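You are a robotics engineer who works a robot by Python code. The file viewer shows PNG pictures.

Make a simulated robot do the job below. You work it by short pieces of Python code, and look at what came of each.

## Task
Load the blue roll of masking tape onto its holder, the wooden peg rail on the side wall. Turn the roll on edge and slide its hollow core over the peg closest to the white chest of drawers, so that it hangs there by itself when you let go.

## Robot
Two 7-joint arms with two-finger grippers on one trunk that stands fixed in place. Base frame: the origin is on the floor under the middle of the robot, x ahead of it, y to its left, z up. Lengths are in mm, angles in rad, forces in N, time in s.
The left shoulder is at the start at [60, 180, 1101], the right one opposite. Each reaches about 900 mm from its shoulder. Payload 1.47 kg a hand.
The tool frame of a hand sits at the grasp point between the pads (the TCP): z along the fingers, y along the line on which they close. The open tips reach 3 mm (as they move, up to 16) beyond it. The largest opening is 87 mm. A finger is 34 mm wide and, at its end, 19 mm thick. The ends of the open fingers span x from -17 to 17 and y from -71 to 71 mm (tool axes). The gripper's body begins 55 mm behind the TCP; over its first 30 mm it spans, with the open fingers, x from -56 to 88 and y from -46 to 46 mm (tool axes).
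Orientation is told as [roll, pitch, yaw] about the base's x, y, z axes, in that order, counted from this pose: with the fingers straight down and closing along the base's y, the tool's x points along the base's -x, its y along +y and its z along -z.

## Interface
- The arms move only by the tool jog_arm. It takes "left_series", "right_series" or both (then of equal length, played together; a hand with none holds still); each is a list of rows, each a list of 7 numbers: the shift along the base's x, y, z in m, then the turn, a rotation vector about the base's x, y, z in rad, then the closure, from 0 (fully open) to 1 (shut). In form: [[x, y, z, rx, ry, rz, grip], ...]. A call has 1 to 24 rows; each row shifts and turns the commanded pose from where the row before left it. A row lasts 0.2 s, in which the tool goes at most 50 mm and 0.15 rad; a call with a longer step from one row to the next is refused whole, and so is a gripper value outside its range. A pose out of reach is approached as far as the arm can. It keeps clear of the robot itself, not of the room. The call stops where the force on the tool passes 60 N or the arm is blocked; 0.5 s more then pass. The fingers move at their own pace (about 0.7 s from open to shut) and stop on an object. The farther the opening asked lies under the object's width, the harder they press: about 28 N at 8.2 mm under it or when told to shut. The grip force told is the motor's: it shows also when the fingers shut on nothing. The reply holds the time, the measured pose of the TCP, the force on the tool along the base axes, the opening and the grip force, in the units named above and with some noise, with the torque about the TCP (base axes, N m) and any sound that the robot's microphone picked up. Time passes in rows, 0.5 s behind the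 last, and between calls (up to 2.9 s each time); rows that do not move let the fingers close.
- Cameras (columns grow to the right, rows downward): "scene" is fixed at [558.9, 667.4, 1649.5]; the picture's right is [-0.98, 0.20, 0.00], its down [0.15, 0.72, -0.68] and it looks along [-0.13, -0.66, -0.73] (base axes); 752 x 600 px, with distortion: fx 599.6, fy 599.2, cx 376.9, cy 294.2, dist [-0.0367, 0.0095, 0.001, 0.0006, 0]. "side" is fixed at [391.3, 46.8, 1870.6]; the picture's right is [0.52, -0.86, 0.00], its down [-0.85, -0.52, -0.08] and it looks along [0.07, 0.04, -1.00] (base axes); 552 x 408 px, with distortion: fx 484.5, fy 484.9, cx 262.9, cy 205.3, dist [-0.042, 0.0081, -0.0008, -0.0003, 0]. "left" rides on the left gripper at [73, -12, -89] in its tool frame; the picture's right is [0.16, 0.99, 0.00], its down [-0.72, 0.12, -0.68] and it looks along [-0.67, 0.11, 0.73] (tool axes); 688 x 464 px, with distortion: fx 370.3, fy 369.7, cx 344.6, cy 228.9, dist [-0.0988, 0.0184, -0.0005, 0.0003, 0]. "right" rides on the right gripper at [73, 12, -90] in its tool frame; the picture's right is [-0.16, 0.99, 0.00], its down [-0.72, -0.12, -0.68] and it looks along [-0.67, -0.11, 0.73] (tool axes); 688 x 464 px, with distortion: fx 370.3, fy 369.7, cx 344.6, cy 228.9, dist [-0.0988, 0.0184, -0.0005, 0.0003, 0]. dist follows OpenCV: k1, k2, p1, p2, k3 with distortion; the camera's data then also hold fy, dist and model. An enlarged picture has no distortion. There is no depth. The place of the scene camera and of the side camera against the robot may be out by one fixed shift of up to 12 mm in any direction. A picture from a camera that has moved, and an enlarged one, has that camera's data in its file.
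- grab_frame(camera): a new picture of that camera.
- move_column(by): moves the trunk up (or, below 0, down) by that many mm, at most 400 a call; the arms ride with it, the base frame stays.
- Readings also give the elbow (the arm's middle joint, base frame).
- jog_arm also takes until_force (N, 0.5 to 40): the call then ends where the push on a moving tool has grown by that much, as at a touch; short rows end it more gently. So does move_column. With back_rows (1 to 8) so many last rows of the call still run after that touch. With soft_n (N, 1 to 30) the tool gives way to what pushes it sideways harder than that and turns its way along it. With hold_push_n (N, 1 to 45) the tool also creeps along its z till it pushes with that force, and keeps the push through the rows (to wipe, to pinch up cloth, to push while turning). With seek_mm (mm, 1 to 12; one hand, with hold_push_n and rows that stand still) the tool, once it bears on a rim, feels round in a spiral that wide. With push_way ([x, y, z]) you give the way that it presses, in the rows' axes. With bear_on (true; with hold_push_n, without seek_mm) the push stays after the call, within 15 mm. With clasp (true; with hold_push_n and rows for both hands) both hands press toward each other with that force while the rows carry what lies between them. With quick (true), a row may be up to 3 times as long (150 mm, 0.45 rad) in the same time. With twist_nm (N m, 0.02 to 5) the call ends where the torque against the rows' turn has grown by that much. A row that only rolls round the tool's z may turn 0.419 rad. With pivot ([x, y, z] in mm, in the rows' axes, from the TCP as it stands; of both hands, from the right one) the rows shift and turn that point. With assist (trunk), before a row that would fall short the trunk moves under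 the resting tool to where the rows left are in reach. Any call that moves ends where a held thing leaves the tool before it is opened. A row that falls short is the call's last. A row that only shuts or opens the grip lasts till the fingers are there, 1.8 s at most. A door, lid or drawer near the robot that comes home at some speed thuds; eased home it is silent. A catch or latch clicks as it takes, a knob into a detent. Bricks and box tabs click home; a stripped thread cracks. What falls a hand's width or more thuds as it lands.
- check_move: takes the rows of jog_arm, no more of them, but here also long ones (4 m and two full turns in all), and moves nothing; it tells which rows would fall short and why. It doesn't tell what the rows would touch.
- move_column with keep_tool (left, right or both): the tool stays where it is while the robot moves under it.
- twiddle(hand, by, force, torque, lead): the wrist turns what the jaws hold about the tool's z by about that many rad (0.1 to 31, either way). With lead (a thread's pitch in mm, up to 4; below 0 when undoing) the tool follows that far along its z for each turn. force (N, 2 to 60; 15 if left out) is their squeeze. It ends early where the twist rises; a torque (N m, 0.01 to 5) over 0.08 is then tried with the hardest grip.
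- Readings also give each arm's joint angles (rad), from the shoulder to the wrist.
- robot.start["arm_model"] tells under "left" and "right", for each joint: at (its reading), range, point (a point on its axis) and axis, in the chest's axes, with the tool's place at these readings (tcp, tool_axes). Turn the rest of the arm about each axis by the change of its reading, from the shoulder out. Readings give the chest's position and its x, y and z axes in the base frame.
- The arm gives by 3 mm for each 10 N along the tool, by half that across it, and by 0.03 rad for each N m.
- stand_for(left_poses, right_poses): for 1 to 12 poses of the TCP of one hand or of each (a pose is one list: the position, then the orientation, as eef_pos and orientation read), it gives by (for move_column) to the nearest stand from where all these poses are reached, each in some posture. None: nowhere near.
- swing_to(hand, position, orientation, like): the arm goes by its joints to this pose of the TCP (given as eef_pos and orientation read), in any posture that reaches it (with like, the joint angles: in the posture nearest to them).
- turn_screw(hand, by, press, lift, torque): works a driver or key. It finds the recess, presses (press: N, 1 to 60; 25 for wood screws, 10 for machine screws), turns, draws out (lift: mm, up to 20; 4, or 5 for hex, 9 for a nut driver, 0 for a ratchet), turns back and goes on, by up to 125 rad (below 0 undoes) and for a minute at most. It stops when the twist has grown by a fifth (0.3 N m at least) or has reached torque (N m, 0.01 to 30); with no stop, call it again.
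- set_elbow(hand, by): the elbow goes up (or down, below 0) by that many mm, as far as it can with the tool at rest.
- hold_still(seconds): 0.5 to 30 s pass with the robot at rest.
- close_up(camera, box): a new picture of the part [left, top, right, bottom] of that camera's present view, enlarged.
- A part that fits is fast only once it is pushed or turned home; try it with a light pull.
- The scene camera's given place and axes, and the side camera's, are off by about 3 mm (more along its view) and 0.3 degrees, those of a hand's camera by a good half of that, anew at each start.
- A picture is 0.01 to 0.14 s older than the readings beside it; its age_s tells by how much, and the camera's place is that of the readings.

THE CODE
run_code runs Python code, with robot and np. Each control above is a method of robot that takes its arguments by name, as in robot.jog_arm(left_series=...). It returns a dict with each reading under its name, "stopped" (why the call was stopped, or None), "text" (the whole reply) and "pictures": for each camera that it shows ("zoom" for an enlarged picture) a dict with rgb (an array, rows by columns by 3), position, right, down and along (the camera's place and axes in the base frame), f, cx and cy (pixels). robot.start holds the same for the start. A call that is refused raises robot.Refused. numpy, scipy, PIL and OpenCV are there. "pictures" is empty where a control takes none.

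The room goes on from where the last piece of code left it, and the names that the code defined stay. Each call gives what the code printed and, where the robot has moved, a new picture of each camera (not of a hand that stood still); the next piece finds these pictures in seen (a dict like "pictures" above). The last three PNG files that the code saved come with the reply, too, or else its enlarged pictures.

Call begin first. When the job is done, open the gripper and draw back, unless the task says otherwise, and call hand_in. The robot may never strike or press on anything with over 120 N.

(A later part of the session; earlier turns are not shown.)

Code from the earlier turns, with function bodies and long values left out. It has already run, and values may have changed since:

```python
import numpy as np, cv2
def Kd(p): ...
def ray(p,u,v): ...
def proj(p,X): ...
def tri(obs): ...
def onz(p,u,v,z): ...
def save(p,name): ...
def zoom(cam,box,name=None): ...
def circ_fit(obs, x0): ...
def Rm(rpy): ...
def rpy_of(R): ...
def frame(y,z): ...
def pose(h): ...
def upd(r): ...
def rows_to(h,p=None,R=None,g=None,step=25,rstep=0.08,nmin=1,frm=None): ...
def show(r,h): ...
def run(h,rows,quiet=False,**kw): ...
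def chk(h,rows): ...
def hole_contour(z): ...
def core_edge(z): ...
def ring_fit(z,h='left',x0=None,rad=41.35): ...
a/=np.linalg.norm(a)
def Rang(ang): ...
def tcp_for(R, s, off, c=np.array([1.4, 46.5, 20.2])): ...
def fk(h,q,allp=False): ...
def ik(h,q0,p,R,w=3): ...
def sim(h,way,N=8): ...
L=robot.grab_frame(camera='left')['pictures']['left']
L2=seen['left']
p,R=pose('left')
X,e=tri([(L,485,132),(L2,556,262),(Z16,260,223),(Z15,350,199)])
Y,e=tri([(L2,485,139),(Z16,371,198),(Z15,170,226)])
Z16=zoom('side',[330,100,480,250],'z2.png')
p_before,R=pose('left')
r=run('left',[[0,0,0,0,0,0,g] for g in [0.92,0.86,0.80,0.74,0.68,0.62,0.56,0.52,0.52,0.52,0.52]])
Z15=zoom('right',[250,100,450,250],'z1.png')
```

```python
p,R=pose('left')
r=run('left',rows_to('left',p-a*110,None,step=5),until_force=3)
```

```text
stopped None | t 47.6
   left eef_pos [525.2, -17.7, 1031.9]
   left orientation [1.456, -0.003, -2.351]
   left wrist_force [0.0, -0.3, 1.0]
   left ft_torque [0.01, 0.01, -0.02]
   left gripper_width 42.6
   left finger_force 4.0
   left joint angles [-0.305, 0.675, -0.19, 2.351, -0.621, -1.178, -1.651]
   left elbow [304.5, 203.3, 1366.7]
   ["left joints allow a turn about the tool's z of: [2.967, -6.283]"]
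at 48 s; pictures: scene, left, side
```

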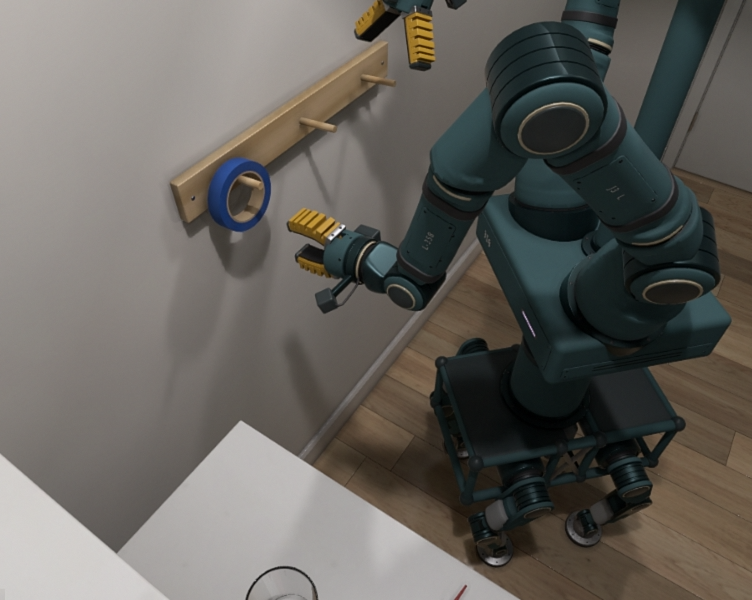

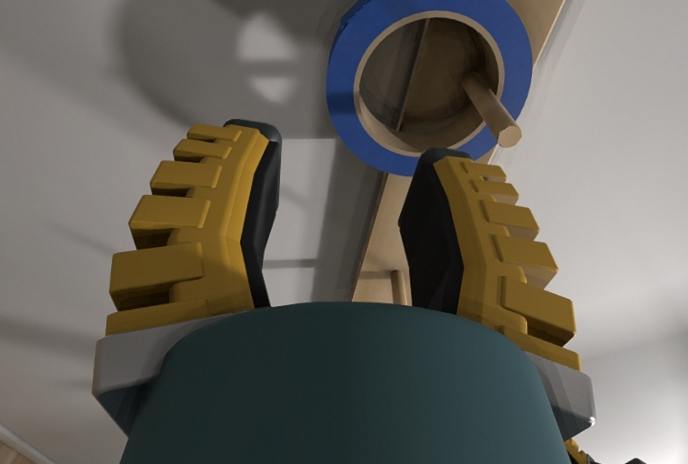

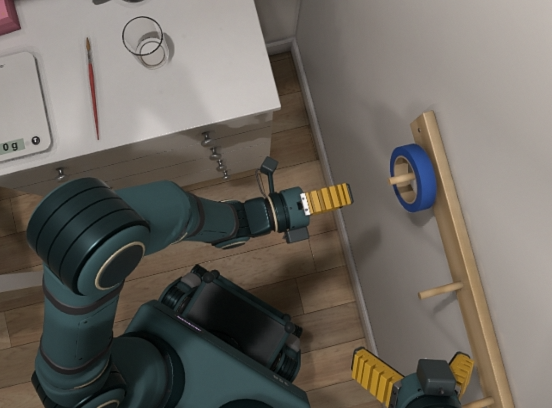

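```python
rows=rows_to('left',[535,85,1055],None,g=0.0,step=15);chk('left',rows)
r=run('left',rows+[[0,0,0,0,0,0,0.0]]*2)
A=zoom('right',[250,100,450,250])
def bl(z):
    im=z['rgb'].astype(int);v,u=np.nonzero((im[...,2]-im[...,0])>25);return round(u.mean(),2),round(v.mean(),2),len(u)
print(bl(A))
for i in range(3):
    r=upd(robot.hold_still(seconds=2.7));B=zoom('right',[250,100,450,250],'z1.png');print(bl(B))
zoom('scene',[160,30,420,260],'z2.png');zoom('side',[0,0,300,200],'z3.png');
```

```text
every row is in reach
stopped None | t 49.8
   left eef_pos [535.5, 85.1, 1056.2]
   left orientation [1.456, -0.003, -2.35]
   left wrist_force [0.4, 0.1, -0.6]
   left ft_torque [0.04, 0.01, 0.04]
   left gripper_width 87.4
   left finger_force 0.1
   left joint angles [-0.133, 0.517, -0.297, 2.34, -0.958, -1.14, -1.478]
   left elbow [268.5, 267.9, 1385.7]
   ["left joints allow a turn about the tool's z of: [2.443, -6.283]"]
(np.float64(250.97), np.float64(232.44), 31167)
(np.float64(250.53), np.float64(232.39), 31168)
(np.float64(250.56), np.float64(232.34), 31159)
(np.float64(250.57), np.float64(232.28), 31209)
at 58 s; pictures: scene, left, side, z1.png, z2.png, z3.png
```

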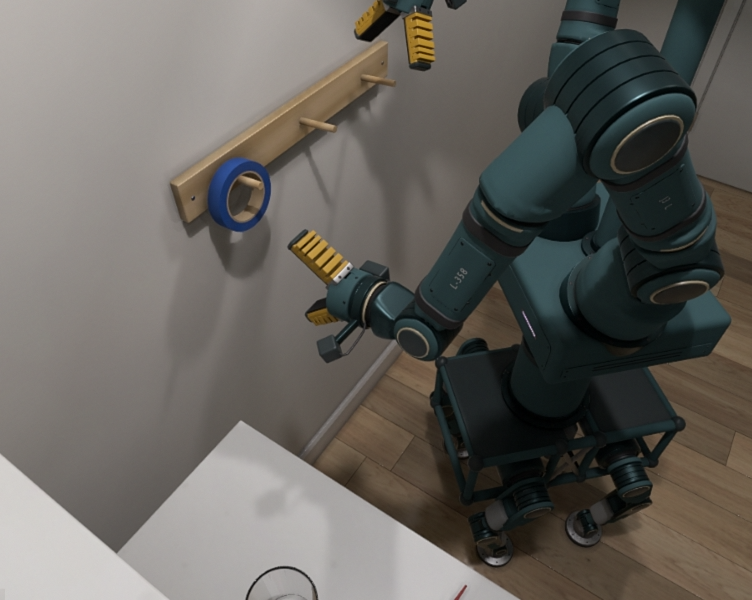

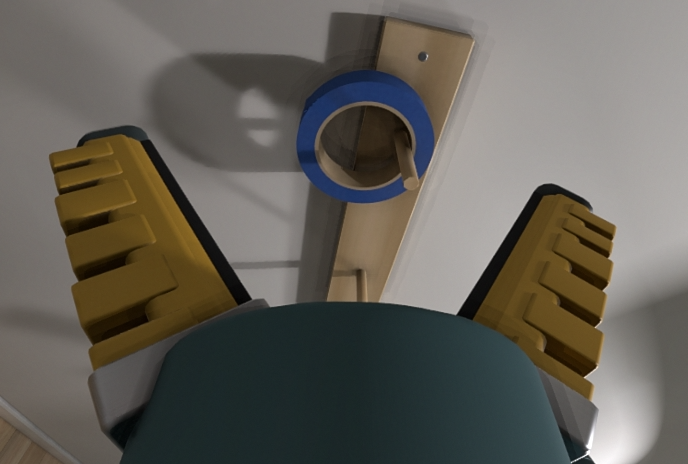

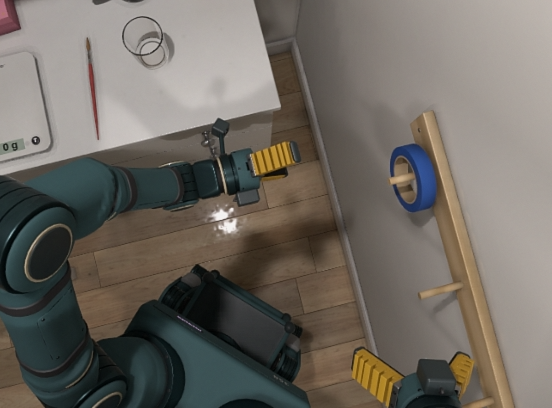

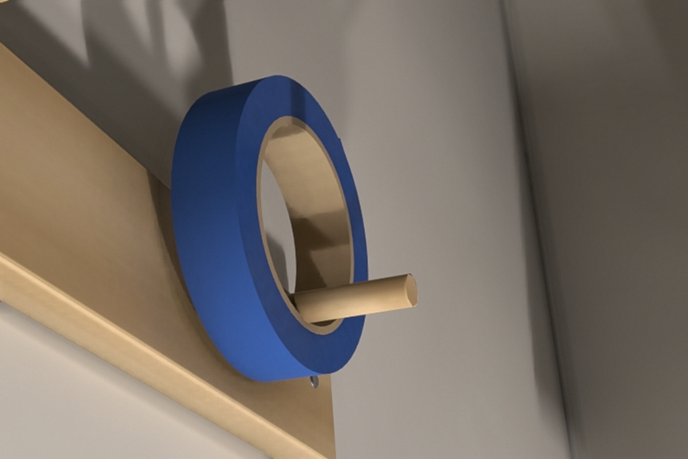

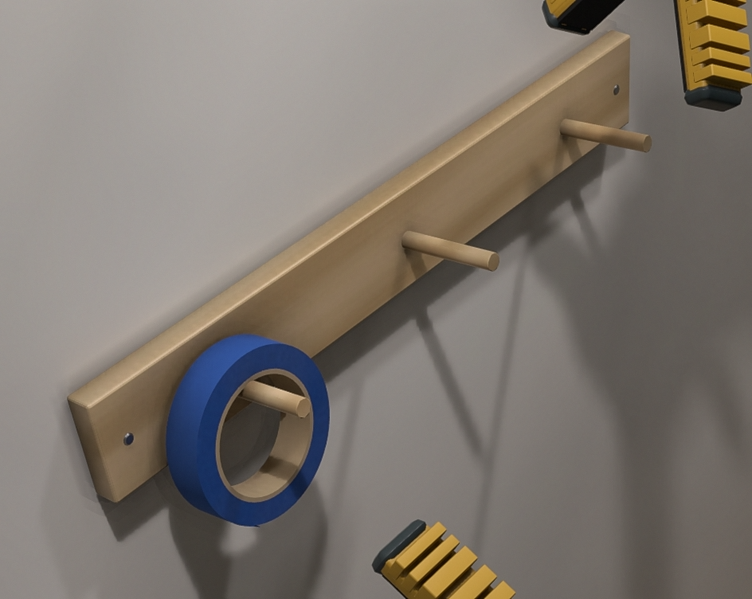

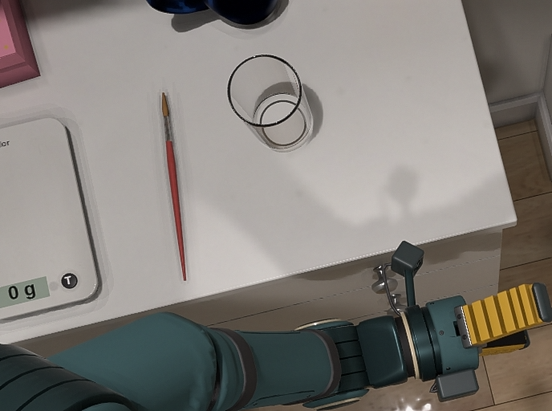

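Request:
hand_in()

```text
Handed in.
```

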